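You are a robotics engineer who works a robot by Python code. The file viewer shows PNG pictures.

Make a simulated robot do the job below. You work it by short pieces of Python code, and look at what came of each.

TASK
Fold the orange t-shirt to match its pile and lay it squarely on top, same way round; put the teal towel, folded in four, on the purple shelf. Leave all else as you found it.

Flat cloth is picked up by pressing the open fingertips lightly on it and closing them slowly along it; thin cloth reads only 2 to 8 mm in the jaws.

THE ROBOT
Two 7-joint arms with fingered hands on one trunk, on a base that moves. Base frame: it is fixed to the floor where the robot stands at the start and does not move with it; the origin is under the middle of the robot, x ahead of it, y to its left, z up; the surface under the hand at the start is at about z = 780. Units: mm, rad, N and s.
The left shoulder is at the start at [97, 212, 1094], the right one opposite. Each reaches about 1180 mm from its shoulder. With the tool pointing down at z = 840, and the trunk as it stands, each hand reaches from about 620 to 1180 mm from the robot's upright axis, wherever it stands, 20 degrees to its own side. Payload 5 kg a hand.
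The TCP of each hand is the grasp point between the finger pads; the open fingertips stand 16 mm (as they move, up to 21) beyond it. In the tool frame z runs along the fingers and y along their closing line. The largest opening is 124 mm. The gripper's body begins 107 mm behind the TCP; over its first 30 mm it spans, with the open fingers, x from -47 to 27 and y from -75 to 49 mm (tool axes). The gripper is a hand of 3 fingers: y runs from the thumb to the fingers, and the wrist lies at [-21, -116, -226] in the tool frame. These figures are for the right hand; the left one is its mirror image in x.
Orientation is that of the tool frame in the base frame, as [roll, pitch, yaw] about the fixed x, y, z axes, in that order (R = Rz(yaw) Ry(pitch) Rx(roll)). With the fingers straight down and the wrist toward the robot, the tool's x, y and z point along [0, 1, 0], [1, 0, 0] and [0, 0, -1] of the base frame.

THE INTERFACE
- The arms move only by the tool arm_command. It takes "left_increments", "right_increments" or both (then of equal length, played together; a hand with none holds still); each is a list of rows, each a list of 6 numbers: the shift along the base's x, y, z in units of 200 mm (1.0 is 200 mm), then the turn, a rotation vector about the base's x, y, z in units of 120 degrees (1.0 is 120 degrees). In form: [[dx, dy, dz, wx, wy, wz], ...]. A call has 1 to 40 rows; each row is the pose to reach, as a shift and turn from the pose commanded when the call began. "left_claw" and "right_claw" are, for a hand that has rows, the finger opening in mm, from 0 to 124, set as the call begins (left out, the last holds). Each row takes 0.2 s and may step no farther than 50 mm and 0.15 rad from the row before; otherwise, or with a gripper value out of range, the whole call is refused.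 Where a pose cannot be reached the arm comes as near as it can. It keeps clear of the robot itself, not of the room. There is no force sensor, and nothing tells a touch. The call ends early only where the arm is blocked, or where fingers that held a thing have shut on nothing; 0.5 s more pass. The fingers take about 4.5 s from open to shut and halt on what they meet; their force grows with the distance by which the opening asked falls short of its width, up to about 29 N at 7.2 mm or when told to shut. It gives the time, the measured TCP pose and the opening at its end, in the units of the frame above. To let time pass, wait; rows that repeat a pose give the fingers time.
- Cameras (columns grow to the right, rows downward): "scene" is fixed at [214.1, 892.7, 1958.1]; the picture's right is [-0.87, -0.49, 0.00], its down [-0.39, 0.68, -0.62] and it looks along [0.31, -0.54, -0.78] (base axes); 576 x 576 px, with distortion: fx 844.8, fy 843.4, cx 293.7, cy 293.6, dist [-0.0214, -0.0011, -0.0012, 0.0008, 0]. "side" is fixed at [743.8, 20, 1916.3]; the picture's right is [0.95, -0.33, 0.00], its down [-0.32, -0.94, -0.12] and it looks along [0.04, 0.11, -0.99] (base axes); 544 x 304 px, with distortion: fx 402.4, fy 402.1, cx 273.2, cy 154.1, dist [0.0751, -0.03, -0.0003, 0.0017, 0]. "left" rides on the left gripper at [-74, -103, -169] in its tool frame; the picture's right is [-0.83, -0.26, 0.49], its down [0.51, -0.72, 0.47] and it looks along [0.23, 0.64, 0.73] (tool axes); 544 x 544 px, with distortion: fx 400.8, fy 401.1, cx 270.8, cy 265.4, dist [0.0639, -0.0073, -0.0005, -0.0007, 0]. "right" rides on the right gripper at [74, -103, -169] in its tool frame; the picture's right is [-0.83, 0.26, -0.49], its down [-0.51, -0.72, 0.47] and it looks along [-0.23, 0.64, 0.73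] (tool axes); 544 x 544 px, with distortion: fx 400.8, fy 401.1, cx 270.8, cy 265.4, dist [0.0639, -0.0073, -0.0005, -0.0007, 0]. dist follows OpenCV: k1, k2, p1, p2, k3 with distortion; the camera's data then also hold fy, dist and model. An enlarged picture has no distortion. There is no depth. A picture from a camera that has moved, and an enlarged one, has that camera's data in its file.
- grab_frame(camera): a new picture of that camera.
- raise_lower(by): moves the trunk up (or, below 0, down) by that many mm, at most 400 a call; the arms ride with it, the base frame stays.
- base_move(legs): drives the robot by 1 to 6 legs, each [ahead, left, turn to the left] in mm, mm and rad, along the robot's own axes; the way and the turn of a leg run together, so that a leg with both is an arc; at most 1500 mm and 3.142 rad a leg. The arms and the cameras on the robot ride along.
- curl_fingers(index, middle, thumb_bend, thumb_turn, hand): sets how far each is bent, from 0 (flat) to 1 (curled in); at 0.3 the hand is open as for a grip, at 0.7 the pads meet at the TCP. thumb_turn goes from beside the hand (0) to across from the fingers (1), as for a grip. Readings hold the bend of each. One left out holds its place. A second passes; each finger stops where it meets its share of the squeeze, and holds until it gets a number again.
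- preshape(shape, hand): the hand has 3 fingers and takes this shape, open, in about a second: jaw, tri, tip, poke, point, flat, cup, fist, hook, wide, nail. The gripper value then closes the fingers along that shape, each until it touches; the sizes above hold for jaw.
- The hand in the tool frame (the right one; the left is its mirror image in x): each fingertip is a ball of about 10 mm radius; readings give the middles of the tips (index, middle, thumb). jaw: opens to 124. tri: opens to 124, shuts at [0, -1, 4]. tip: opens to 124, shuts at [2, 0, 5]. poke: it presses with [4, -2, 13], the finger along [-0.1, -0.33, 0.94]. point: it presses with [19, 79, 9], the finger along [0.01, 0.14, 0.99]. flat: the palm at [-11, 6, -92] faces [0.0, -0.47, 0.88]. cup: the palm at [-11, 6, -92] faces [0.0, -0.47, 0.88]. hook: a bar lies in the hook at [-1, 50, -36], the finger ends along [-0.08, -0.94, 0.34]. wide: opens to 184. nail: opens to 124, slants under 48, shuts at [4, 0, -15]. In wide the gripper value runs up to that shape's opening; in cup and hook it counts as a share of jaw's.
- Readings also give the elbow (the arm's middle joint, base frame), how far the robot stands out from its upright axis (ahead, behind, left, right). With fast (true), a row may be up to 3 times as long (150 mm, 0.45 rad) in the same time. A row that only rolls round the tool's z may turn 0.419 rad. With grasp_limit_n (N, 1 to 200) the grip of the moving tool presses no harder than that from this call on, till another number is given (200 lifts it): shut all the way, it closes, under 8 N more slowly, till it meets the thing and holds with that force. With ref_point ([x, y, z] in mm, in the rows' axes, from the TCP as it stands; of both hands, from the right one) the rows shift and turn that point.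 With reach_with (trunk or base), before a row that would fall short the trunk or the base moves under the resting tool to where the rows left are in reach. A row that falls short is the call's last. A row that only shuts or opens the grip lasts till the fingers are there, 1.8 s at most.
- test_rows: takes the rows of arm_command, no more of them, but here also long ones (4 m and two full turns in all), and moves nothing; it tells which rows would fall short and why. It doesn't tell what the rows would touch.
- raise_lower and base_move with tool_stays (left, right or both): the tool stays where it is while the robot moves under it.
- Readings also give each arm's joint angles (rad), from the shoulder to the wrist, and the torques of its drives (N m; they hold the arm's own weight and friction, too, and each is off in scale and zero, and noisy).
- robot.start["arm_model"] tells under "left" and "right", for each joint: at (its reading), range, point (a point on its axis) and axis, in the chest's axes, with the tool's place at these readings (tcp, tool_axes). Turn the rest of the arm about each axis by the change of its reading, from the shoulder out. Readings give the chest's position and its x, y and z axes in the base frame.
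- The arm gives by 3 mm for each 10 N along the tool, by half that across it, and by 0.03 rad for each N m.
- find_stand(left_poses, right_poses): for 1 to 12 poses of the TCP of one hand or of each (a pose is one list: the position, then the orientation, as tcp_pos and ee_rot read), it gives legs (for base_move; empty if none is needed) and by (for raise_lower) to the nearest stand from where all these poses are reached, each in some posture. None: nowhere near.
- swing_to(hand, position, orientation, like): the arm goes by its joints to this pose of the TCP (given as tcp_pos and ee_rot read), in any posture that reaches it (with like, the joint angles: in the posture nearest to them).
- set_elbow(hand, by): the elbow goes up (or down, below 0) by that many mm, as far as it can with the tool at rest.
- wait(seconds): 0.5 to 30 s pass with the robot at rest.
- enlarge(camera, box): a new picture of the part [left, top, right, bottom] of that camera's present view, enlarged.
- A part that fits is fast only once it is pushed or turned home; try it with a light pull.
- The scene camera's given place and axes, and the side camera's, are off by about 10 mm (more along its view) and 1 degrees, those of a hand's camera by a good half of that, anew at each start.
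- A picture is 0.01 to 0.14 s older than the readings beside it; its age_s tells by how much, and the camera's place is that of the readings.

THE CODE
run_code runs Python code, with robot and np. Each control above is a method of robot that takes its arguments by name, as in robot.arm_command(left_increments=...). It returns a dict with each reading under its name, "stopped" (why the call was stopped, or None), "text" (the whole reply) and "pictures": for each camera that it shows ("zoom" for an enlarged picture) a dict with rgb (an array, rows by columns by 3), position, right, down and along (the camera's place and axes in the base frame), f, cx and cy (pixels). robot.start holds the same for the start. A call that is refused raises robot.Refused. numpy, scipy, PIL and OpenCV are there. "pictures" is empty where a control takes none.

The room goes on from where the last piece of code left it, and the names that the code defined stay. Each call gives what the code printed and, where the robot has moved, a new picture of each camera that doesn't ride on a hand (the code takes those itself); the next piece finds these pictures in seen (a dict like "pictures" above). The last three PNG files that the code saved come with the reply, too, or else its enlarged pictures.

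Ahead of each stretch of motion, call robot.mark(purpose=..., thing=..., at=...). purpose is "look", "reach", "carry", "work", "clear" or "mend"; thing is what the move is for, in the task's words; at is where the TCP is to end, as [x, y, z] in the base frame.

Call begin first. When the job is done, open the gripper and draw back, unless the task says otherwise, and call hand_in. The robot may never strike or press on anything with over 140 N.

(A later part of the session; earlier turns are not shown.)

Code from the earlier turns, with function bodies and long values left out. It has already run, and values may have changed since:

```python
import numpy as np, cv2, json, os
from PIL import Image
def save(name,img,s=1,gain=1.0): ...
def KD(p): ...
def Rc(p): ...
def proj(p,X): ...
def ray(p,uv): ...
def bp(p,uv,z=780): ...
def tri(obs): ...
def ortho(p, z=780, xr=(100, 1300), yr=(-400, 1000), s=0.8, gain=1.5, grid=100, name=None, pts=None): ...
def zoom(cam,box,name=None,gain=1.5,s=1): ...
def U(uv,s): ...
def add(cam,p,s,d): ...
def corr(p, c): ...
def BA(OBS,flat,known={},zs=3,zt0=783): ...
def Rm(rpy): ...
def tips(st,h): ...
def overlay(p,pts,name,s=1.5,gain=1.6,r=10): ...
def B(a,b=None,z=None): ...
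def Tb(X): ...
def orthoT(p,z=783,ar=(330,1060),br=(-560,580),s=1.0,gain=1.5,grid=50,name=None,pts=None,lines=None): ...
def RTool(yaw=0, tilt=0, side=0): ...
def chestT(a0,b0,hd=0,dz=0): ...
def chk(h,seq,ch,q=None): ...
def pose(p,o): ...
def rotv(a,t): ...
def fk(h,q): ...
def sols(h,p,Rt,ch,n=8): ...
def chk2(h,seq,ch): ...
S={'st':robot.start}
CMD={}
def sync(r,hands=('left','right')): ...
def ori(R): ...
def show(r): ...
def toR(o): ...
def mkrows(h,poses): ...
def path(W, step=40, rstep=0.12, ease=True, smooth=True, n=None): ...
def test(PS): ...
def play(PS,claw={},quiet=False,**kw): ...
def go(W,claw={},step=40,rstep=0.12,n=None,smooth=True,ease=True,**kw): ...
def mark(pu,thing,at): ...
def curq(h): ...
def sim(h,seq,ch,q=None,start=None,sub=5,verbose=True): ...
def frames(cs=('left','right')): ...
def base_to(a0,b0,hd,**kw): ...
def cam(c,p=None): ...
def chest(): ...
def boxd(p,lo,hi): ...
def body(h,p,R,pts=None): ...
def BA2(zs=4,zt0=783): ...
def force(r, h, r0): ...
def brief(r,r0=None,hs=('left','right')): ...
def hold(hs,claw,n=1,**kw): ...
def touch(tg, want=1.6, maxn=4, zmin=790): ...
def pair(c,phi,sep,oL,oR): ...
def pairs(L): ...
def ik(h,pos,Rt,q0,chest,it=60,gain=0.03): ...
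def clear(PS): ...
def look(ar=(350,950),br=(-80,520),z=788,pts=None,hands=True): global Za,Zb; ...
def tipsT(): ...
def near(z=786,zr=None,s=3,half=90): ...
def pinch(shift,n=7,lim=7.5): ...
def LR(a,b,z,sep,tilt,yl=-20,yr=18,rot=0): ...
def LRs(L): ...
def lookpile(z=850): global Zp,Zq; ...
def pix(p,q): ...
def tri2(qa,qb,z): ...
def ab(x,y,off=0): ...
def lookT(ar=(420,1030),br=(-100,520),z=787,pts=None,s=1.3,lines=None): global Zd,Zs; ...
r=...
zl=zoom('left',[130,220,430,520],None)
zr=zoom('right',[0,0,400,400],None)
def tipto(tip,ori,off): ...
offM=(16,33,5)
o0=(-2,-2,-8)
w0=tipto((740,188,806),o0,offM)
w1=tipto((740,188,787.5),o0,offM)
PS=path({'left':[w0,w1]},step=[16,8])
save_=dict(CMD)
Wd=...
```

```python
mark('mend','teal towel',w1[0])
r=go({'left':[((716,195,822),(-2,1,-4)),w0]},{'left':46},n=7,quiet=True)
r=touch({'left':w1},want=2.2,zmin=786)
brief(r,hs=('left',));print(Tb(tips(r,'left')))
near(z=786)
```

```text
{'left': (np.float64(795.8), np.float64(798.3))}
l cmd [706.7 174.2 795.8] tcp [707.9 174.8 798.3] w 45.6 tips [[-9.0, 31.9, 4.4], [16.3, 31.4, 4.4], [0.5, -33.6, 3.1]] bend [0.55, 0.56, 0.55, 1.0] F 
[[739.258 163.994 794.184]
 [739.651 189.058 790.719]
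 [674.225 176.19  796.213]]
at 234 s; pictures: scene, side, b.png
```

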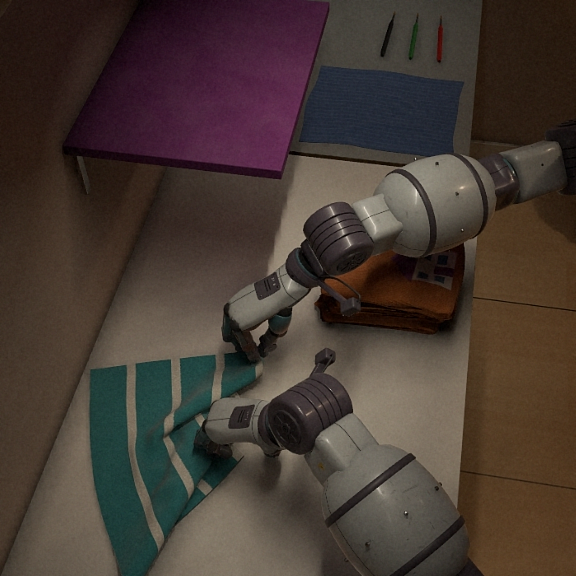

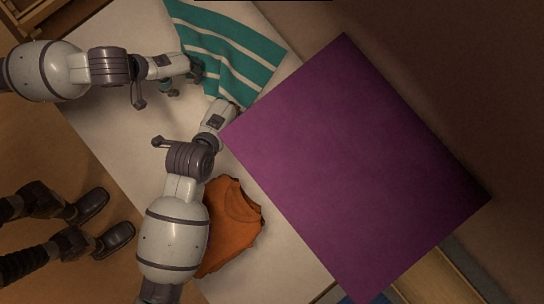

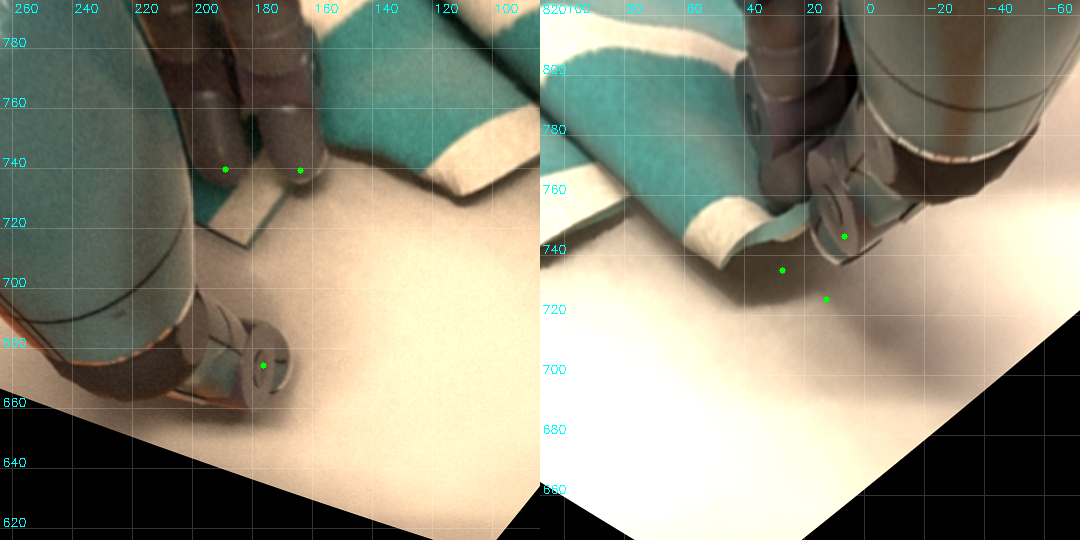

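```python
mark('work','teal towel',Wd['left'][-1][0])
r=go(Wd,step=24)
brief(r);print(Tb(tips(r,'left')))
lookT(ar=(400,950),br=(-80,520))
```

```text
l tcp [511.  363.3 797.4] ori [-10.1  -1.6  -7.7] w 46.2 elb [ 79. 722. 975.] q [ 0.31  0.74 -0.52  2.17  0.41 -1.16  0.66] tq [17.  16.2 11.9 11.2 -0.5  0.2  0.7]
r tcp [524.7   6.8 812.2] ori [16.2  2.   0.1] w 0.0 elb [ 116. -378. 1041.] q [ 0.45  0.92 -0.7   2.19  0.37 -1.07  0.72] tq [25.8 13.1 13.8  6.7 -0.4  1.3  0.1]
l cmd [510.1 362.9 795.8] tcp [511.  363.3 797.4] w 46.2 tips [[-9.0, 31.9, 4.4], [15.2, 34.3, 4.7], [0.5, -33.6, 3.1]] bend [0.55, 0.55, 0.55, 1.0] F 
r cmd [525.   6. 812.] tcp [524.7   6.8 812.2] w 0.0 tips [[8.6, 2.6, 5.0], [-14.9, 5.3, 4.6], [-1.5, -12.1, 5.2]] bend [0.7, 0.71, 0.7, 1.0] F 
[[540.578 348.294 793.381]
 [547.112 371.439 789.761]
 [477.862 369.408 795.181]]
at 237 s; pictures: scene, side, c.png, a.png
```

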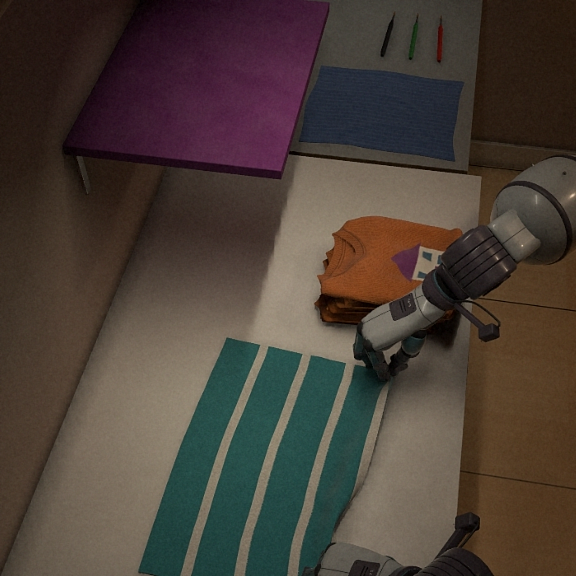

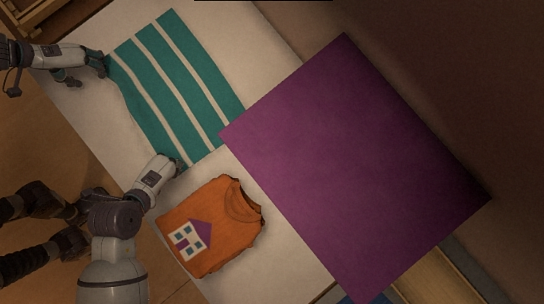

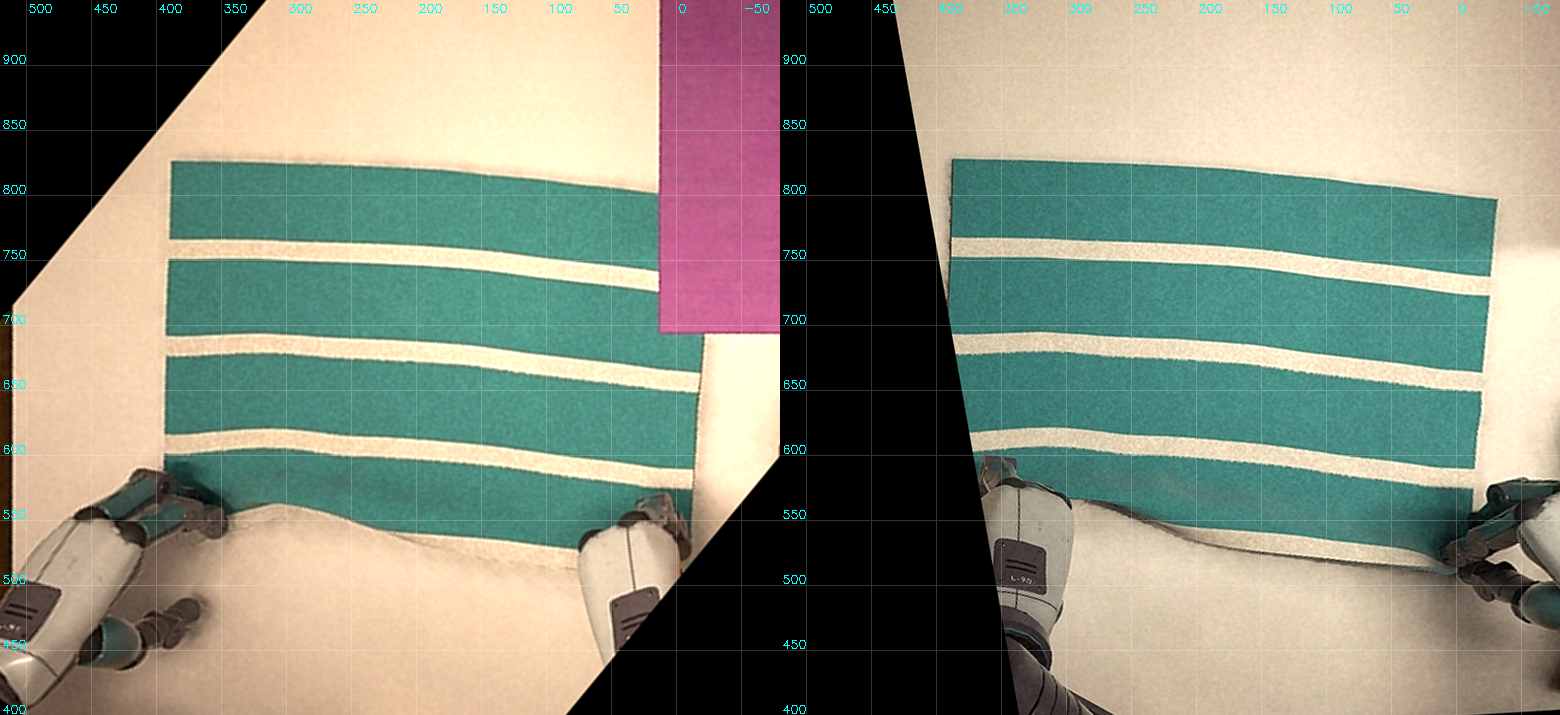

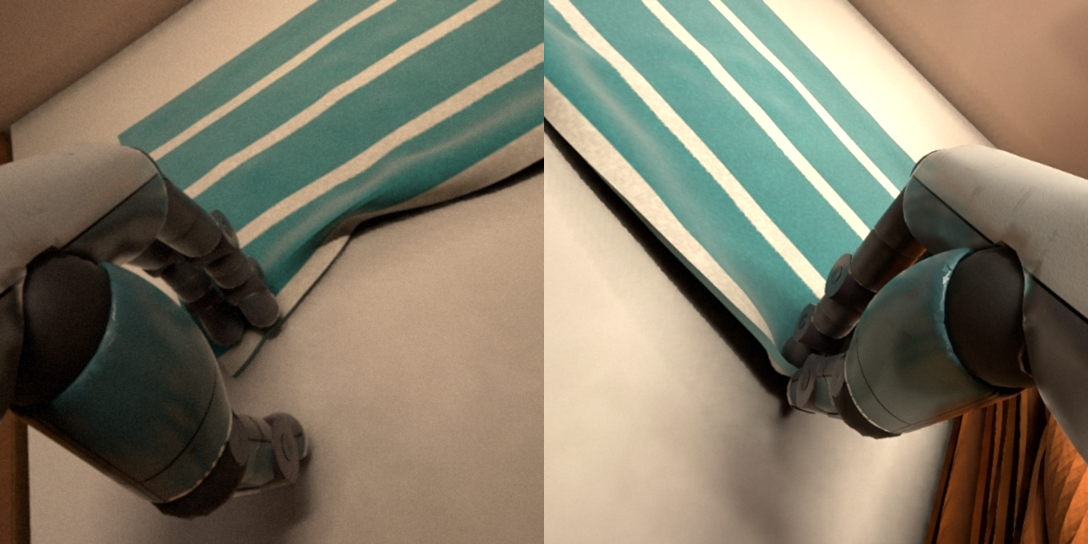

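```python
near(z=786)
zl=zoom('left',[170,150,450,430],None);zr=zoom('right',[170,250,370,450],None)
Image.fromarray(np.hstack([np.clip(z['rgb']*1.9,0,255).astype(np.uint8) for z in(zl,zr)])).save('a.png')
zoom('side',[70,30,160,120],'c.png',gain=1.6)
```

```text
at 237 s; pictures: b.png, a.png, c.png
```

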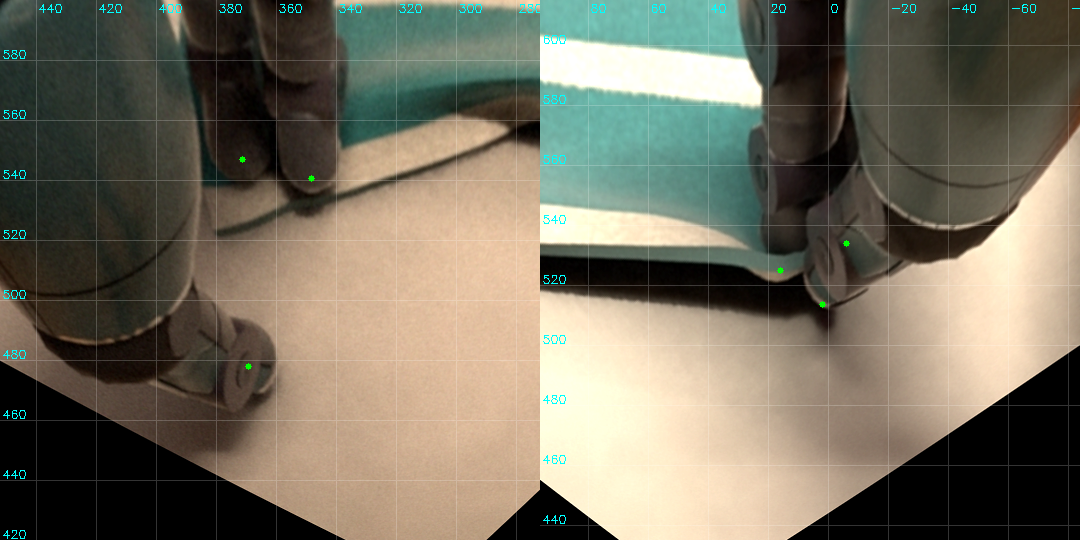

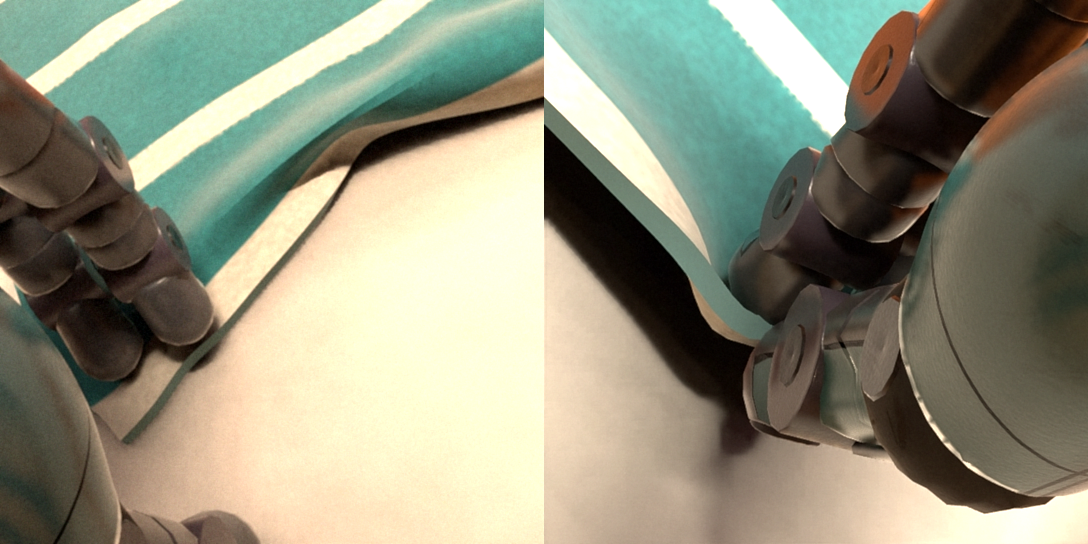

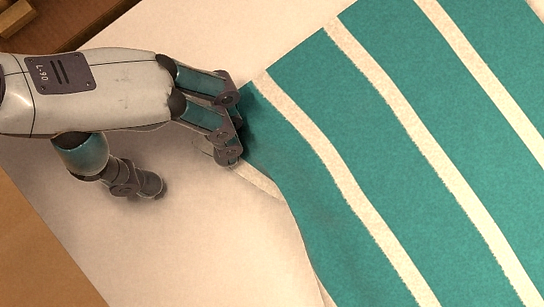

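```python
mark('work','teal towel',(536,376,806))
p0,R0=CMD['left']
go({'left':[(p0+[-6,12,0],R0)]},n=3,quiet=True)
r=go({'left':[(p0+[-5,12,13],(-10,0,-6)),((536,376,807),(-10,5,0))]},step=12,quiet=True)
near(z=786)
zl=zoom('left',[170,150,450,430],None);Zd=zoom('side',[70,0,310,180],None)
Image.fromarray(np.clip(zl['rgb']*1.9,0,255).astype(np.uint8)).save('a.png')
orthoT(cam('side',Zd),z=786,ar=(450,880),br=(-60,480),s=1.6,name='c.png');
```

```text
at 240 s; pictures: scene, side, b.png, a.png, c.png
```

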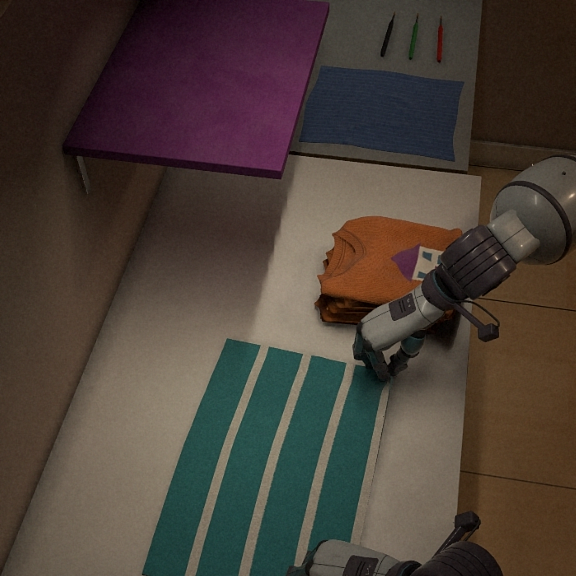

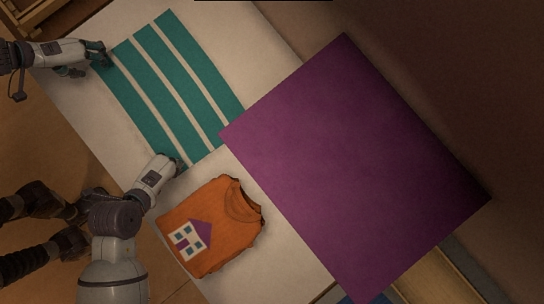

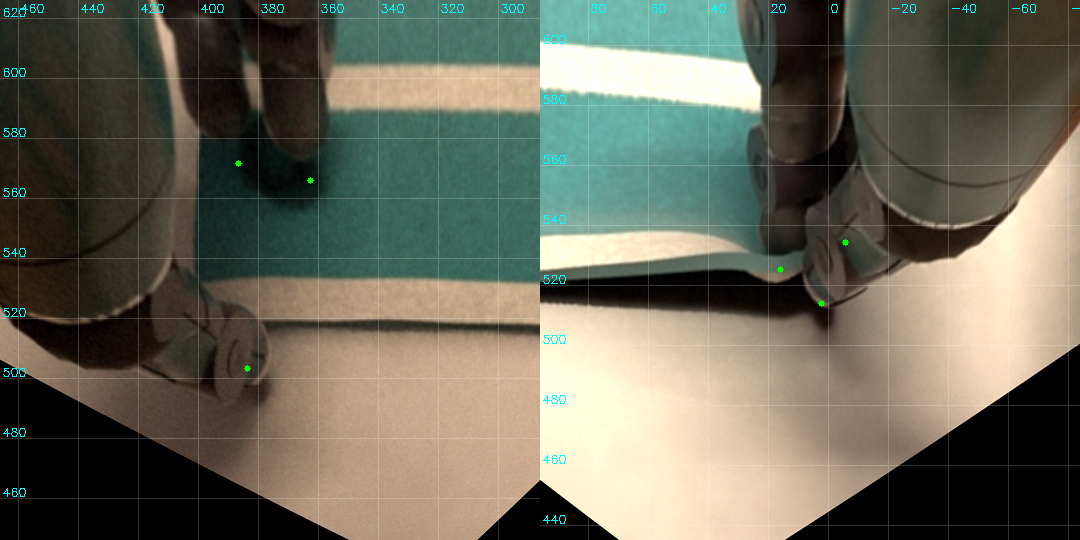

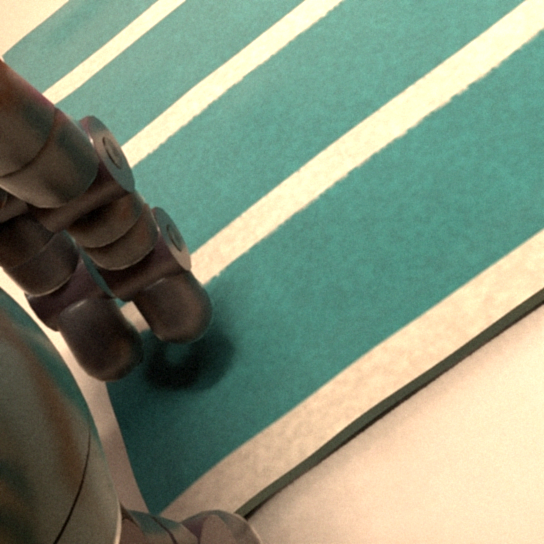

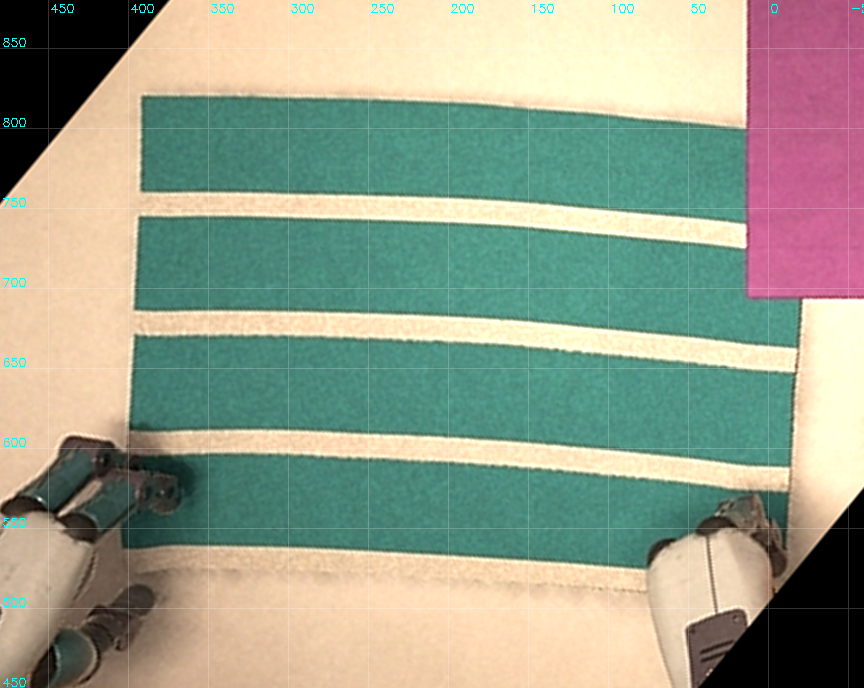

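```python
mark('reach','teal towel',(536,379,791))
r=touch({'left':((535,379,791),(-10,5,0))},want=1.8,zmin=785)
brief(r,hs=('left',))
mark('work','teal towel',(548,377,791))
r=pinch({'left':(13,-2,0.5)},n=11)
brief(r,hs=('left',))
frames();zl=zoom('left',[170,250,370,450],None)
Image.fromarray(np.clip(zl['rgb']*1.9,0,255).astype(np.uint8)).save('a.png')
```

```text
{'left': (np.float64(791.0), np.float64(795.6))}
l cmd [535. 379. 791.] tcp [534.7 379.2 795.6] w 46.2 tips [[-9.0, 31.9, 4.4], [15.5, 33.3, 3.9], [0.1, -32.8, 3.0]] bend [0.55, 0.55, 0.55, 1.0] F 
l cmd [548.  377.  791.5] tcp [547.2 376.8 795.6] w 0.0 tips [[-8.2, 2.5, 4.9], [16.2, 3.4, 5.0], [0.1, -14.3, 4.8]] bend [0.7, 0.71, 0.7, 1.0] F
at 244 s; pictures: scene, side, a.png
```

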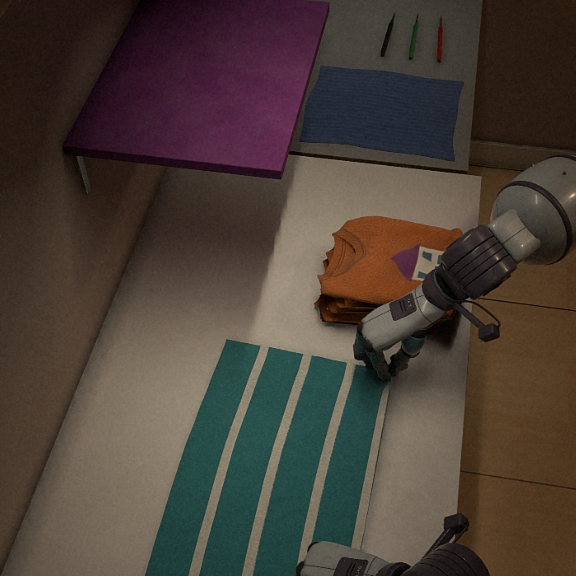

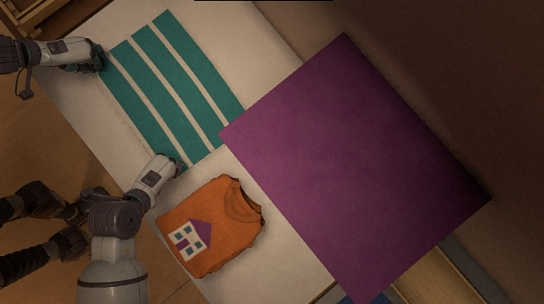

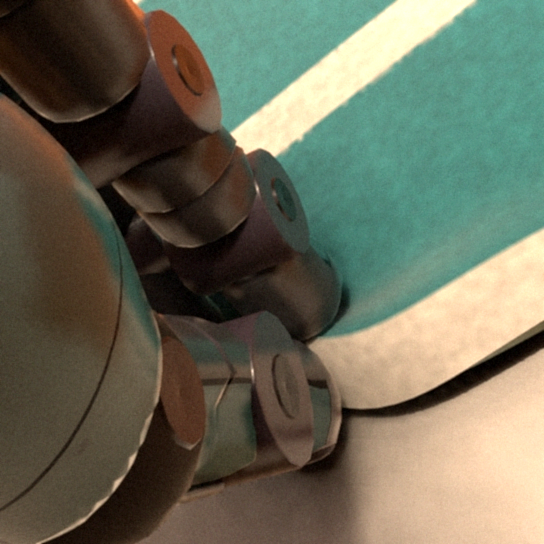

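```python
lookT(ar=(450,880),br=(-80,480),z=786,s=1.5)
W={'left':[((555,375,825),(-10,5)),((600,372,868),(-9,5)),((665,369,880),(-8,4)),((735,366,842),(-8,2))],
   'right':[((535,5,840),(16,3)),((590,1,880),(14,4)),((665,-4,890),(11,4)),((738,-9,850),(8,4))]}
PS=path(W,step=24);clear(PS)
print(robot.test_rows(right_increments=mkrows('right',PS['right']),left_increments=mkrows('left',PS['left']))['text'][:100])
```

```text
left rows 14 ikerr 0 margin 0.34 shelf 374 @ 13 shelf2 91 wall 227 elb [249. 637. 974.]
right rows 14 ikerr 0 margin 0.3 shelf 32 @ 13 shelf2 489 wall 228 elb [ 249. -300. 1023.]
arms apart 204 @ 13
every row is in reach
left fingertips at the last pose, as now bent (base frame): [[569.0, 590.0, 83
at 244 s; pictures: scene, side, c.png, a.png
```

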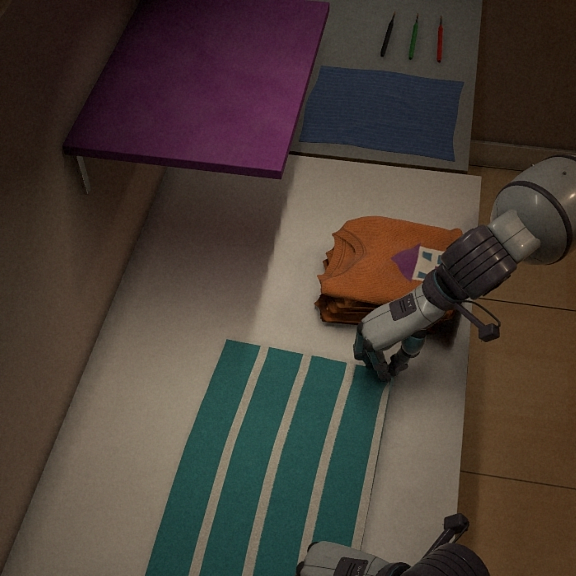

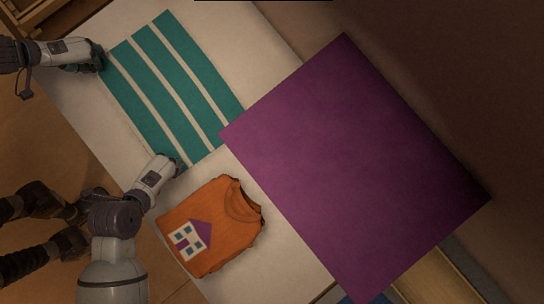

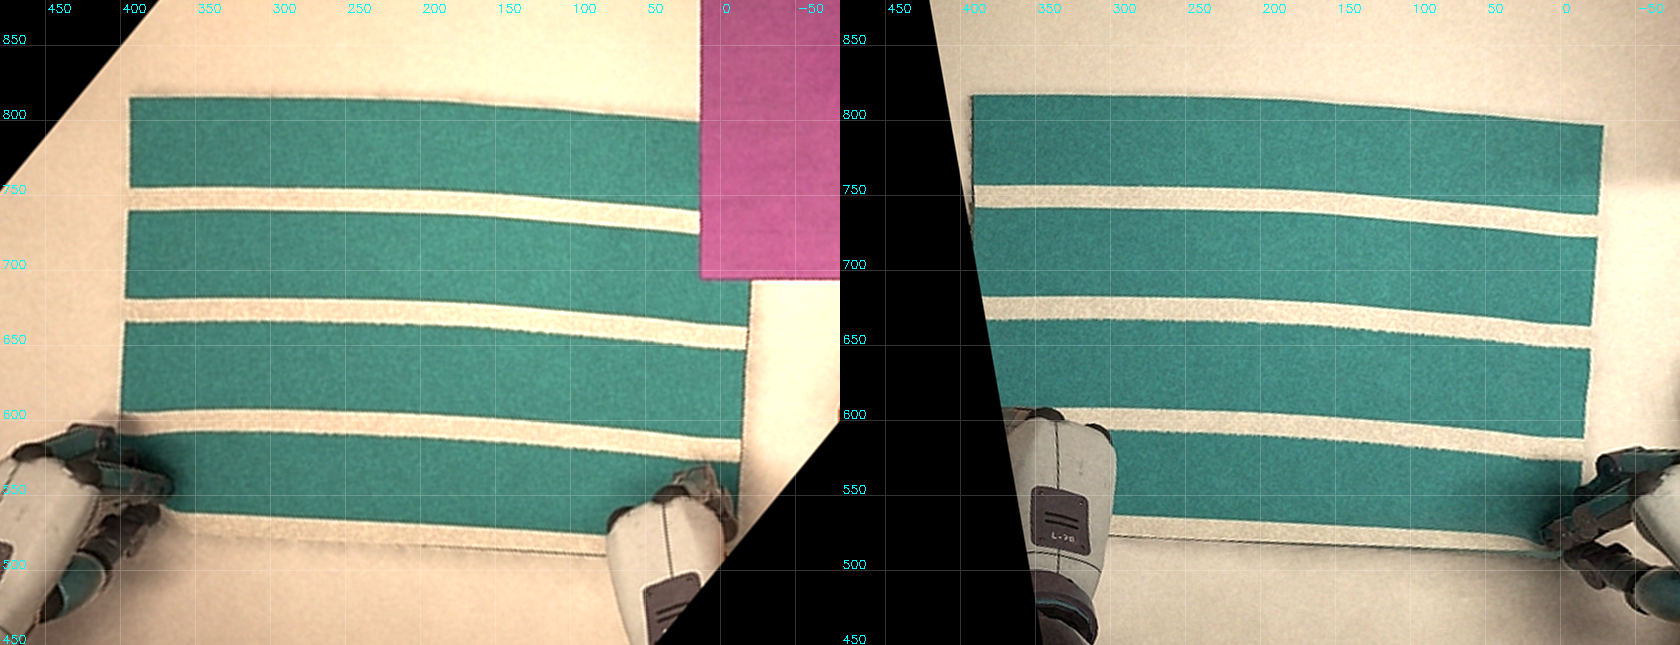

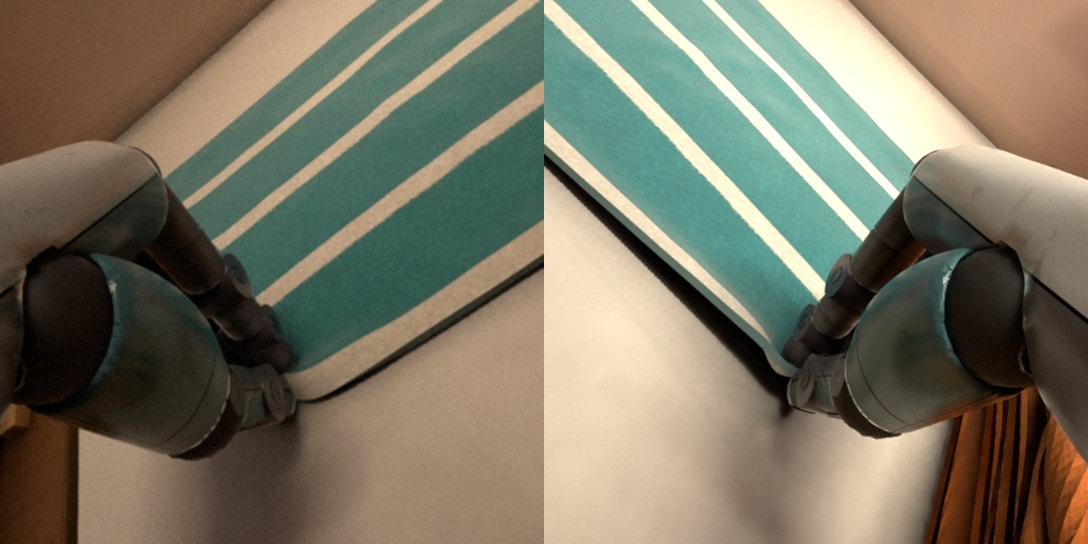

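```python
W={'left':[((555,376,823),(-10,5)),((605,374,862),(-9,5)),((672,371,870),(-8,4)),((745,368,828),(-8,2))],
   'right':[((535,6,836),(16,3)),((590,2,872),(13,5)),((660,-3,878),(9,6)),((738,-8,836),(5,5))]}
PS=path(W,step=22);clear(PS)
mark('work','teal towel',(738,-8,836))
r=play(PS);brief(r)
lookT(ar=(550,900),br=(-80,480),z=786,s=1.5);near(z=786)
```

```text
left rows 15 ikerr 0 margin 0.34 shelf 378 @ 12 shelf2 89 wall 217 elb [252. 632. 973.]
right rows 15 ikerr 0 margin 0.31 shelf 48 @ 14 shelf2 485 wall 231 elb [ 243. -293. 1012.]
arms apart 199 @ 14
l tcp [745.2 369.3 827.9] ori [-7.9  1.9  0.1] w 0.0 elb [251. 630. 971.] q [ 0.73  0.51 -0.58  1.71  0.38 -1.2   0.47] tq [36.3  9.4 14.9 13.4 -1.   1.1  0.7]
r tcp [738.3  -6.8 835.9] ori [ 5.1  5.1 -0.3] w 0.0 elb [ 244. -291. 1012.] q [ 0.77  0.68 -0.7   1.76  0.4  -1.11  0.65] tq [44.8  9.9 14.4  6.5 -0.7  1.8  0.2]
l cmd [745. 368. 828.] tcp [745.2 369.3 827.9] w 0.0 tips [[-7.8, 4.4, 4.4], [15.8, 3.0, 5.0], [0.3, -14.3, 5.3]] bend [0.7, 0.71, 0.7, 1.0] F 
r cmd [738.  -8. 836.] tcp [738.3  -6.8 835.9] w 0.0 tips [[8.6, 2.6, 5.0], [-14.9, 5.3, 4.6], [-2.3, -11.5, 5.6]] bend [0.7, 0.71, 0.7, 1.0] F
at 247 s; pictures: scene, side, c.png, a.png, b.png
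```

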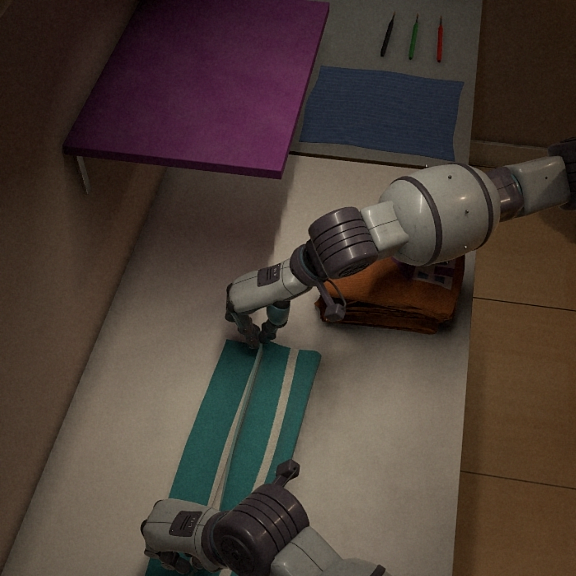

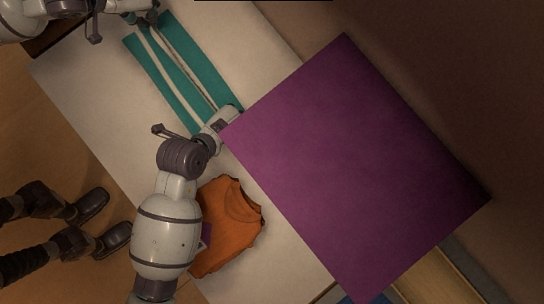

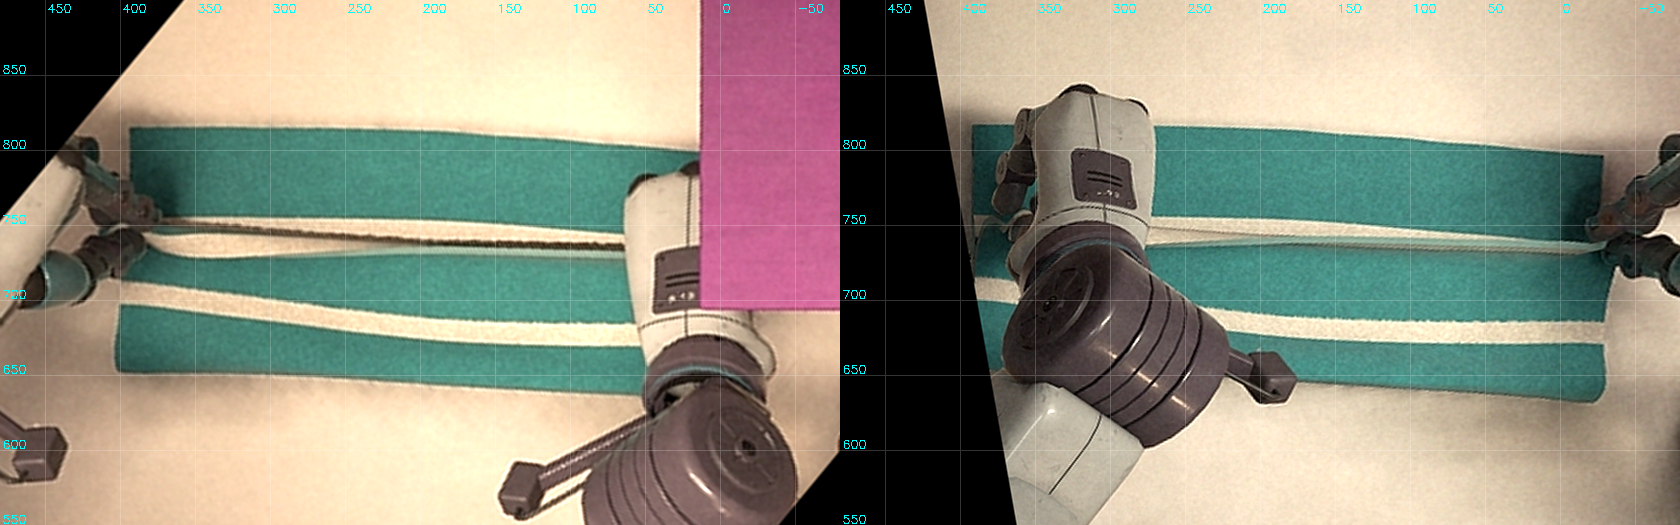

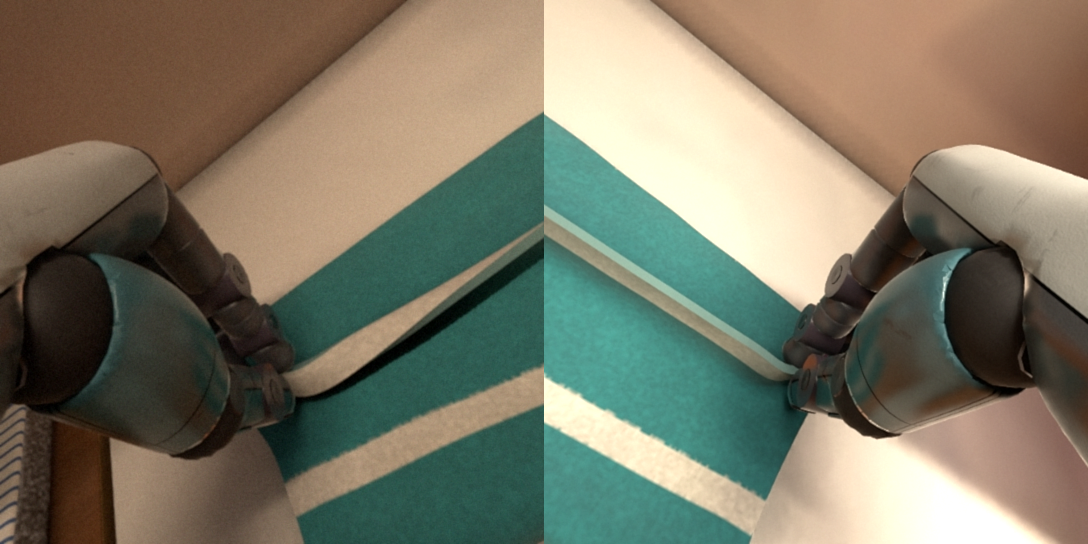

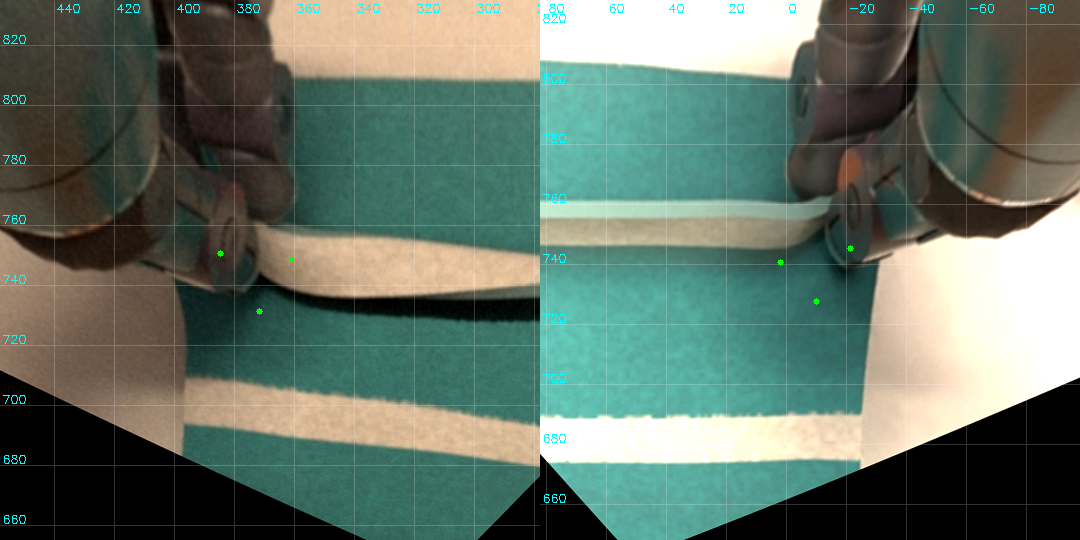

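```python
W={'left':[((765,367,812),(-8,1)),((778,366,802),(-8,0))],'right':[((768,-10,819),(4,4)),((785,-12,808),(3,3))]}
PS=path(W,step=14);clear(PS)
mark('work','teal towel',(785,-12,808))
r=play(PS,quiet=True);brief(r)
lookT(ar=(550,900),br=(-80,480),z=790,s=1.5);near(z=790)
```

```text
left rows 6 ikerr 0 margin 0.81 shelf 379 @ 0 shelf2 88 wall 181 elb [277. 608. 975.]
right rows 6 ikerr 0 margin 0.76 shelf 37 @ 4 shelf2 484 wall 180 elb [ 276. -262. 1010.]
arms apart 195 @ 5
l cmd [778. 366. 802.] tcp [778.5 366.3 802.8] w 0.0 tips [[-7.8, 4.4, 4.4], [15.8, 3.0, 5.0], [0.3, -14.3, 5.3]] bend [0.7, 0.71, 0.7, 1.0] F 
r cmd [785. -12. 808.] tcp [784.7 -10.7 808. ] w 0.0 tips [[8.6, 2.6, 5.0], [-14.9, 5.3, 4.6], [-2.3, -11.5, 5.6]] bend [0.7, 0.71, 0.7, 1.0] F
at 249 s; pictures: scene, side, c.png, a.png, b.png
```

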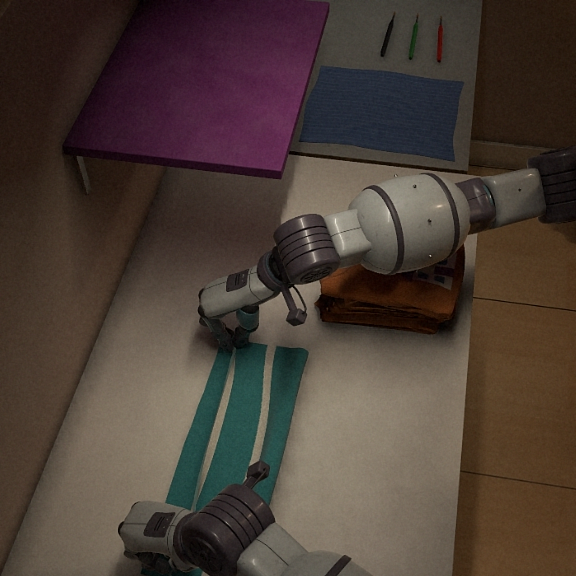

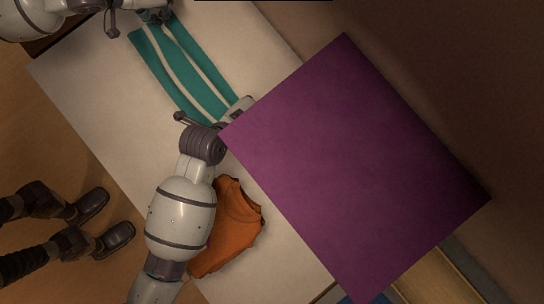

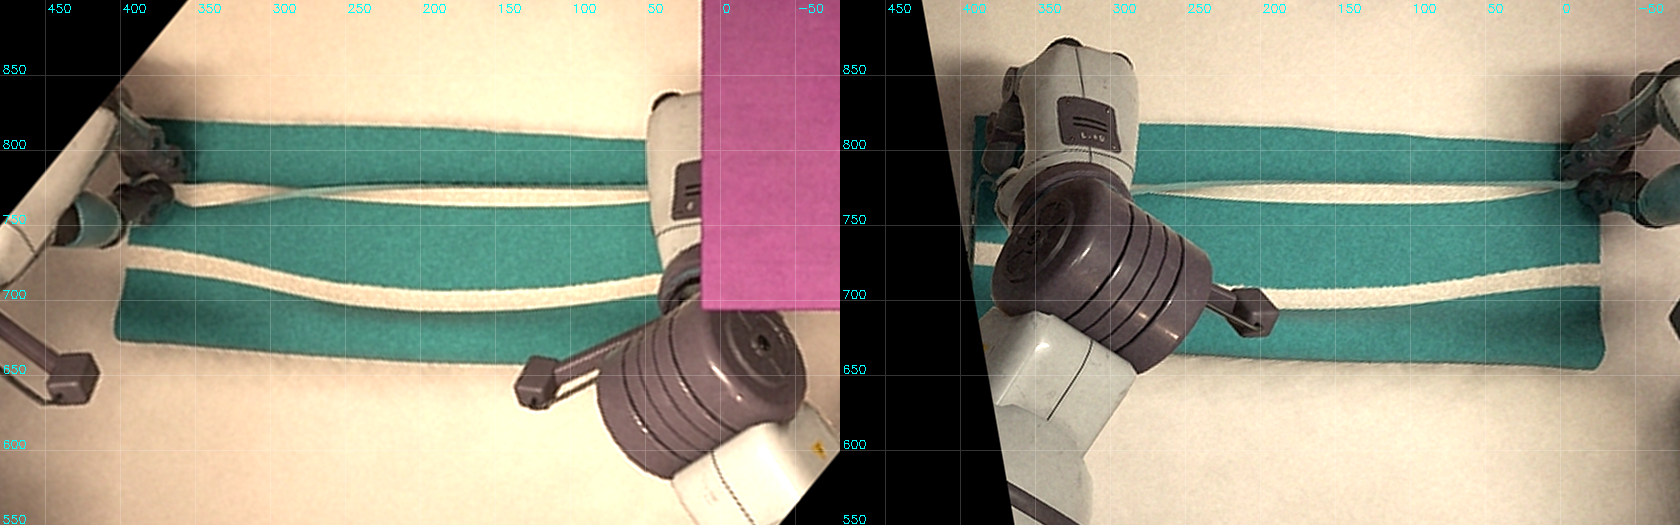

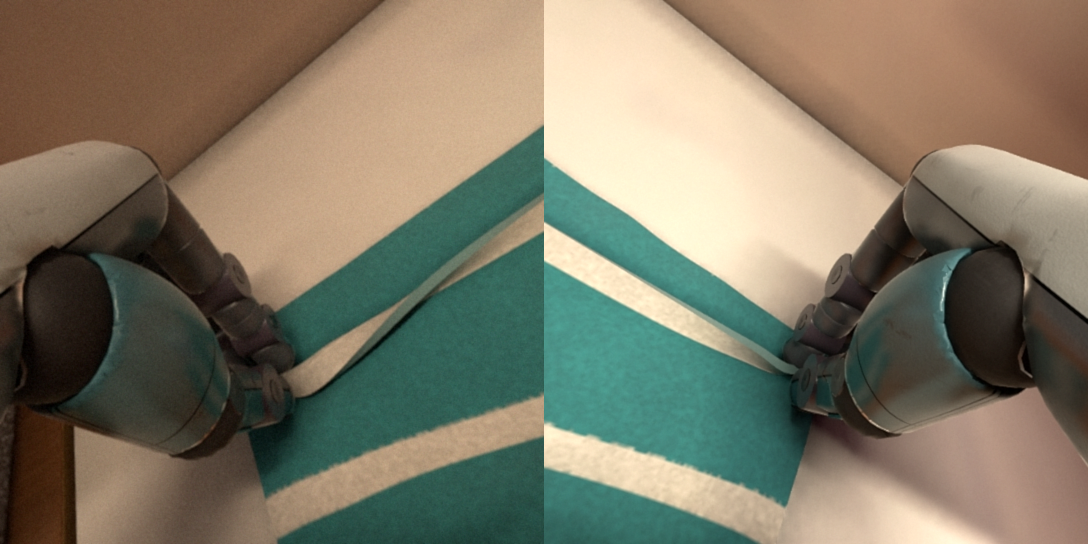

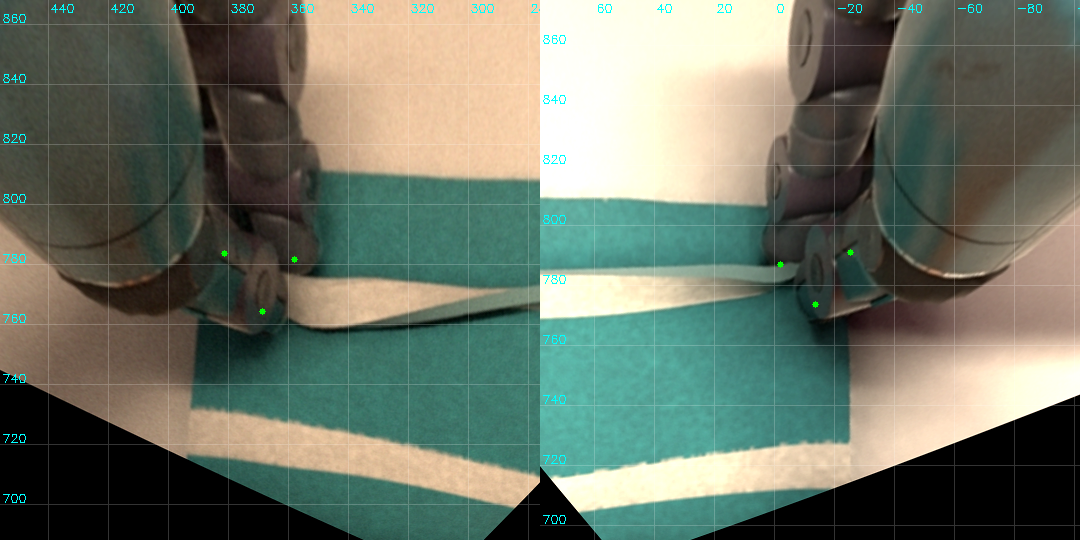

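```python
W={'left':[((788,368,814),(-8,0)),((808,369,815),(-8,0)),((792,367,805),(-8,0))],'right':[((791,-13,818),(0,7)),((808,-14,819),(-2,10)),((793,-12,810),(0,7))]}
PS=path(W,step=10);clear(PS)
```

```text
left rows 8 ikerr 0 margin 0.84 shelf 376 @ 2 shelf2 70 wall 151 elb [287. 603. 979.]
right rows 8 ikerr 0 margin 0.9 shelf 37 @ 0 shelf2 478 wall 171 elb [ 268. -256. 1000.]
arms apart 190 @ 7
at 249 s; pictures: none, as the robot has not moved
```

```python
mark('work','teal towel',(793,-12,810))
r=play(PS,quiet=True);brief(r)
lookT(ar=(550,900),br=(-80,480),z=790,s=1.5)
```

```text
l cmd [792. 367. 805.] tcp [792.  367.9 805.1] w 0.0 tips [[-7.8, 4.4, 4.4], [15.8, 3.0, 5.0], [0.3, -14.3, 5.3]] bend [0.7, 0.71, 0.7, 1.0] F 
r cmd [793. -12. 810.] tcp [793.2 -11.1 810.2] w 0.0 tips [[8.6, 2.6, 5.0], [-14.9, 5.3, 4.6], [-2.3, -11.5, 5.6]] bend [0.7, 0.71, 0.7, 1.0] F
at 251 s; pictures: scene, side, c.png, a.png
```

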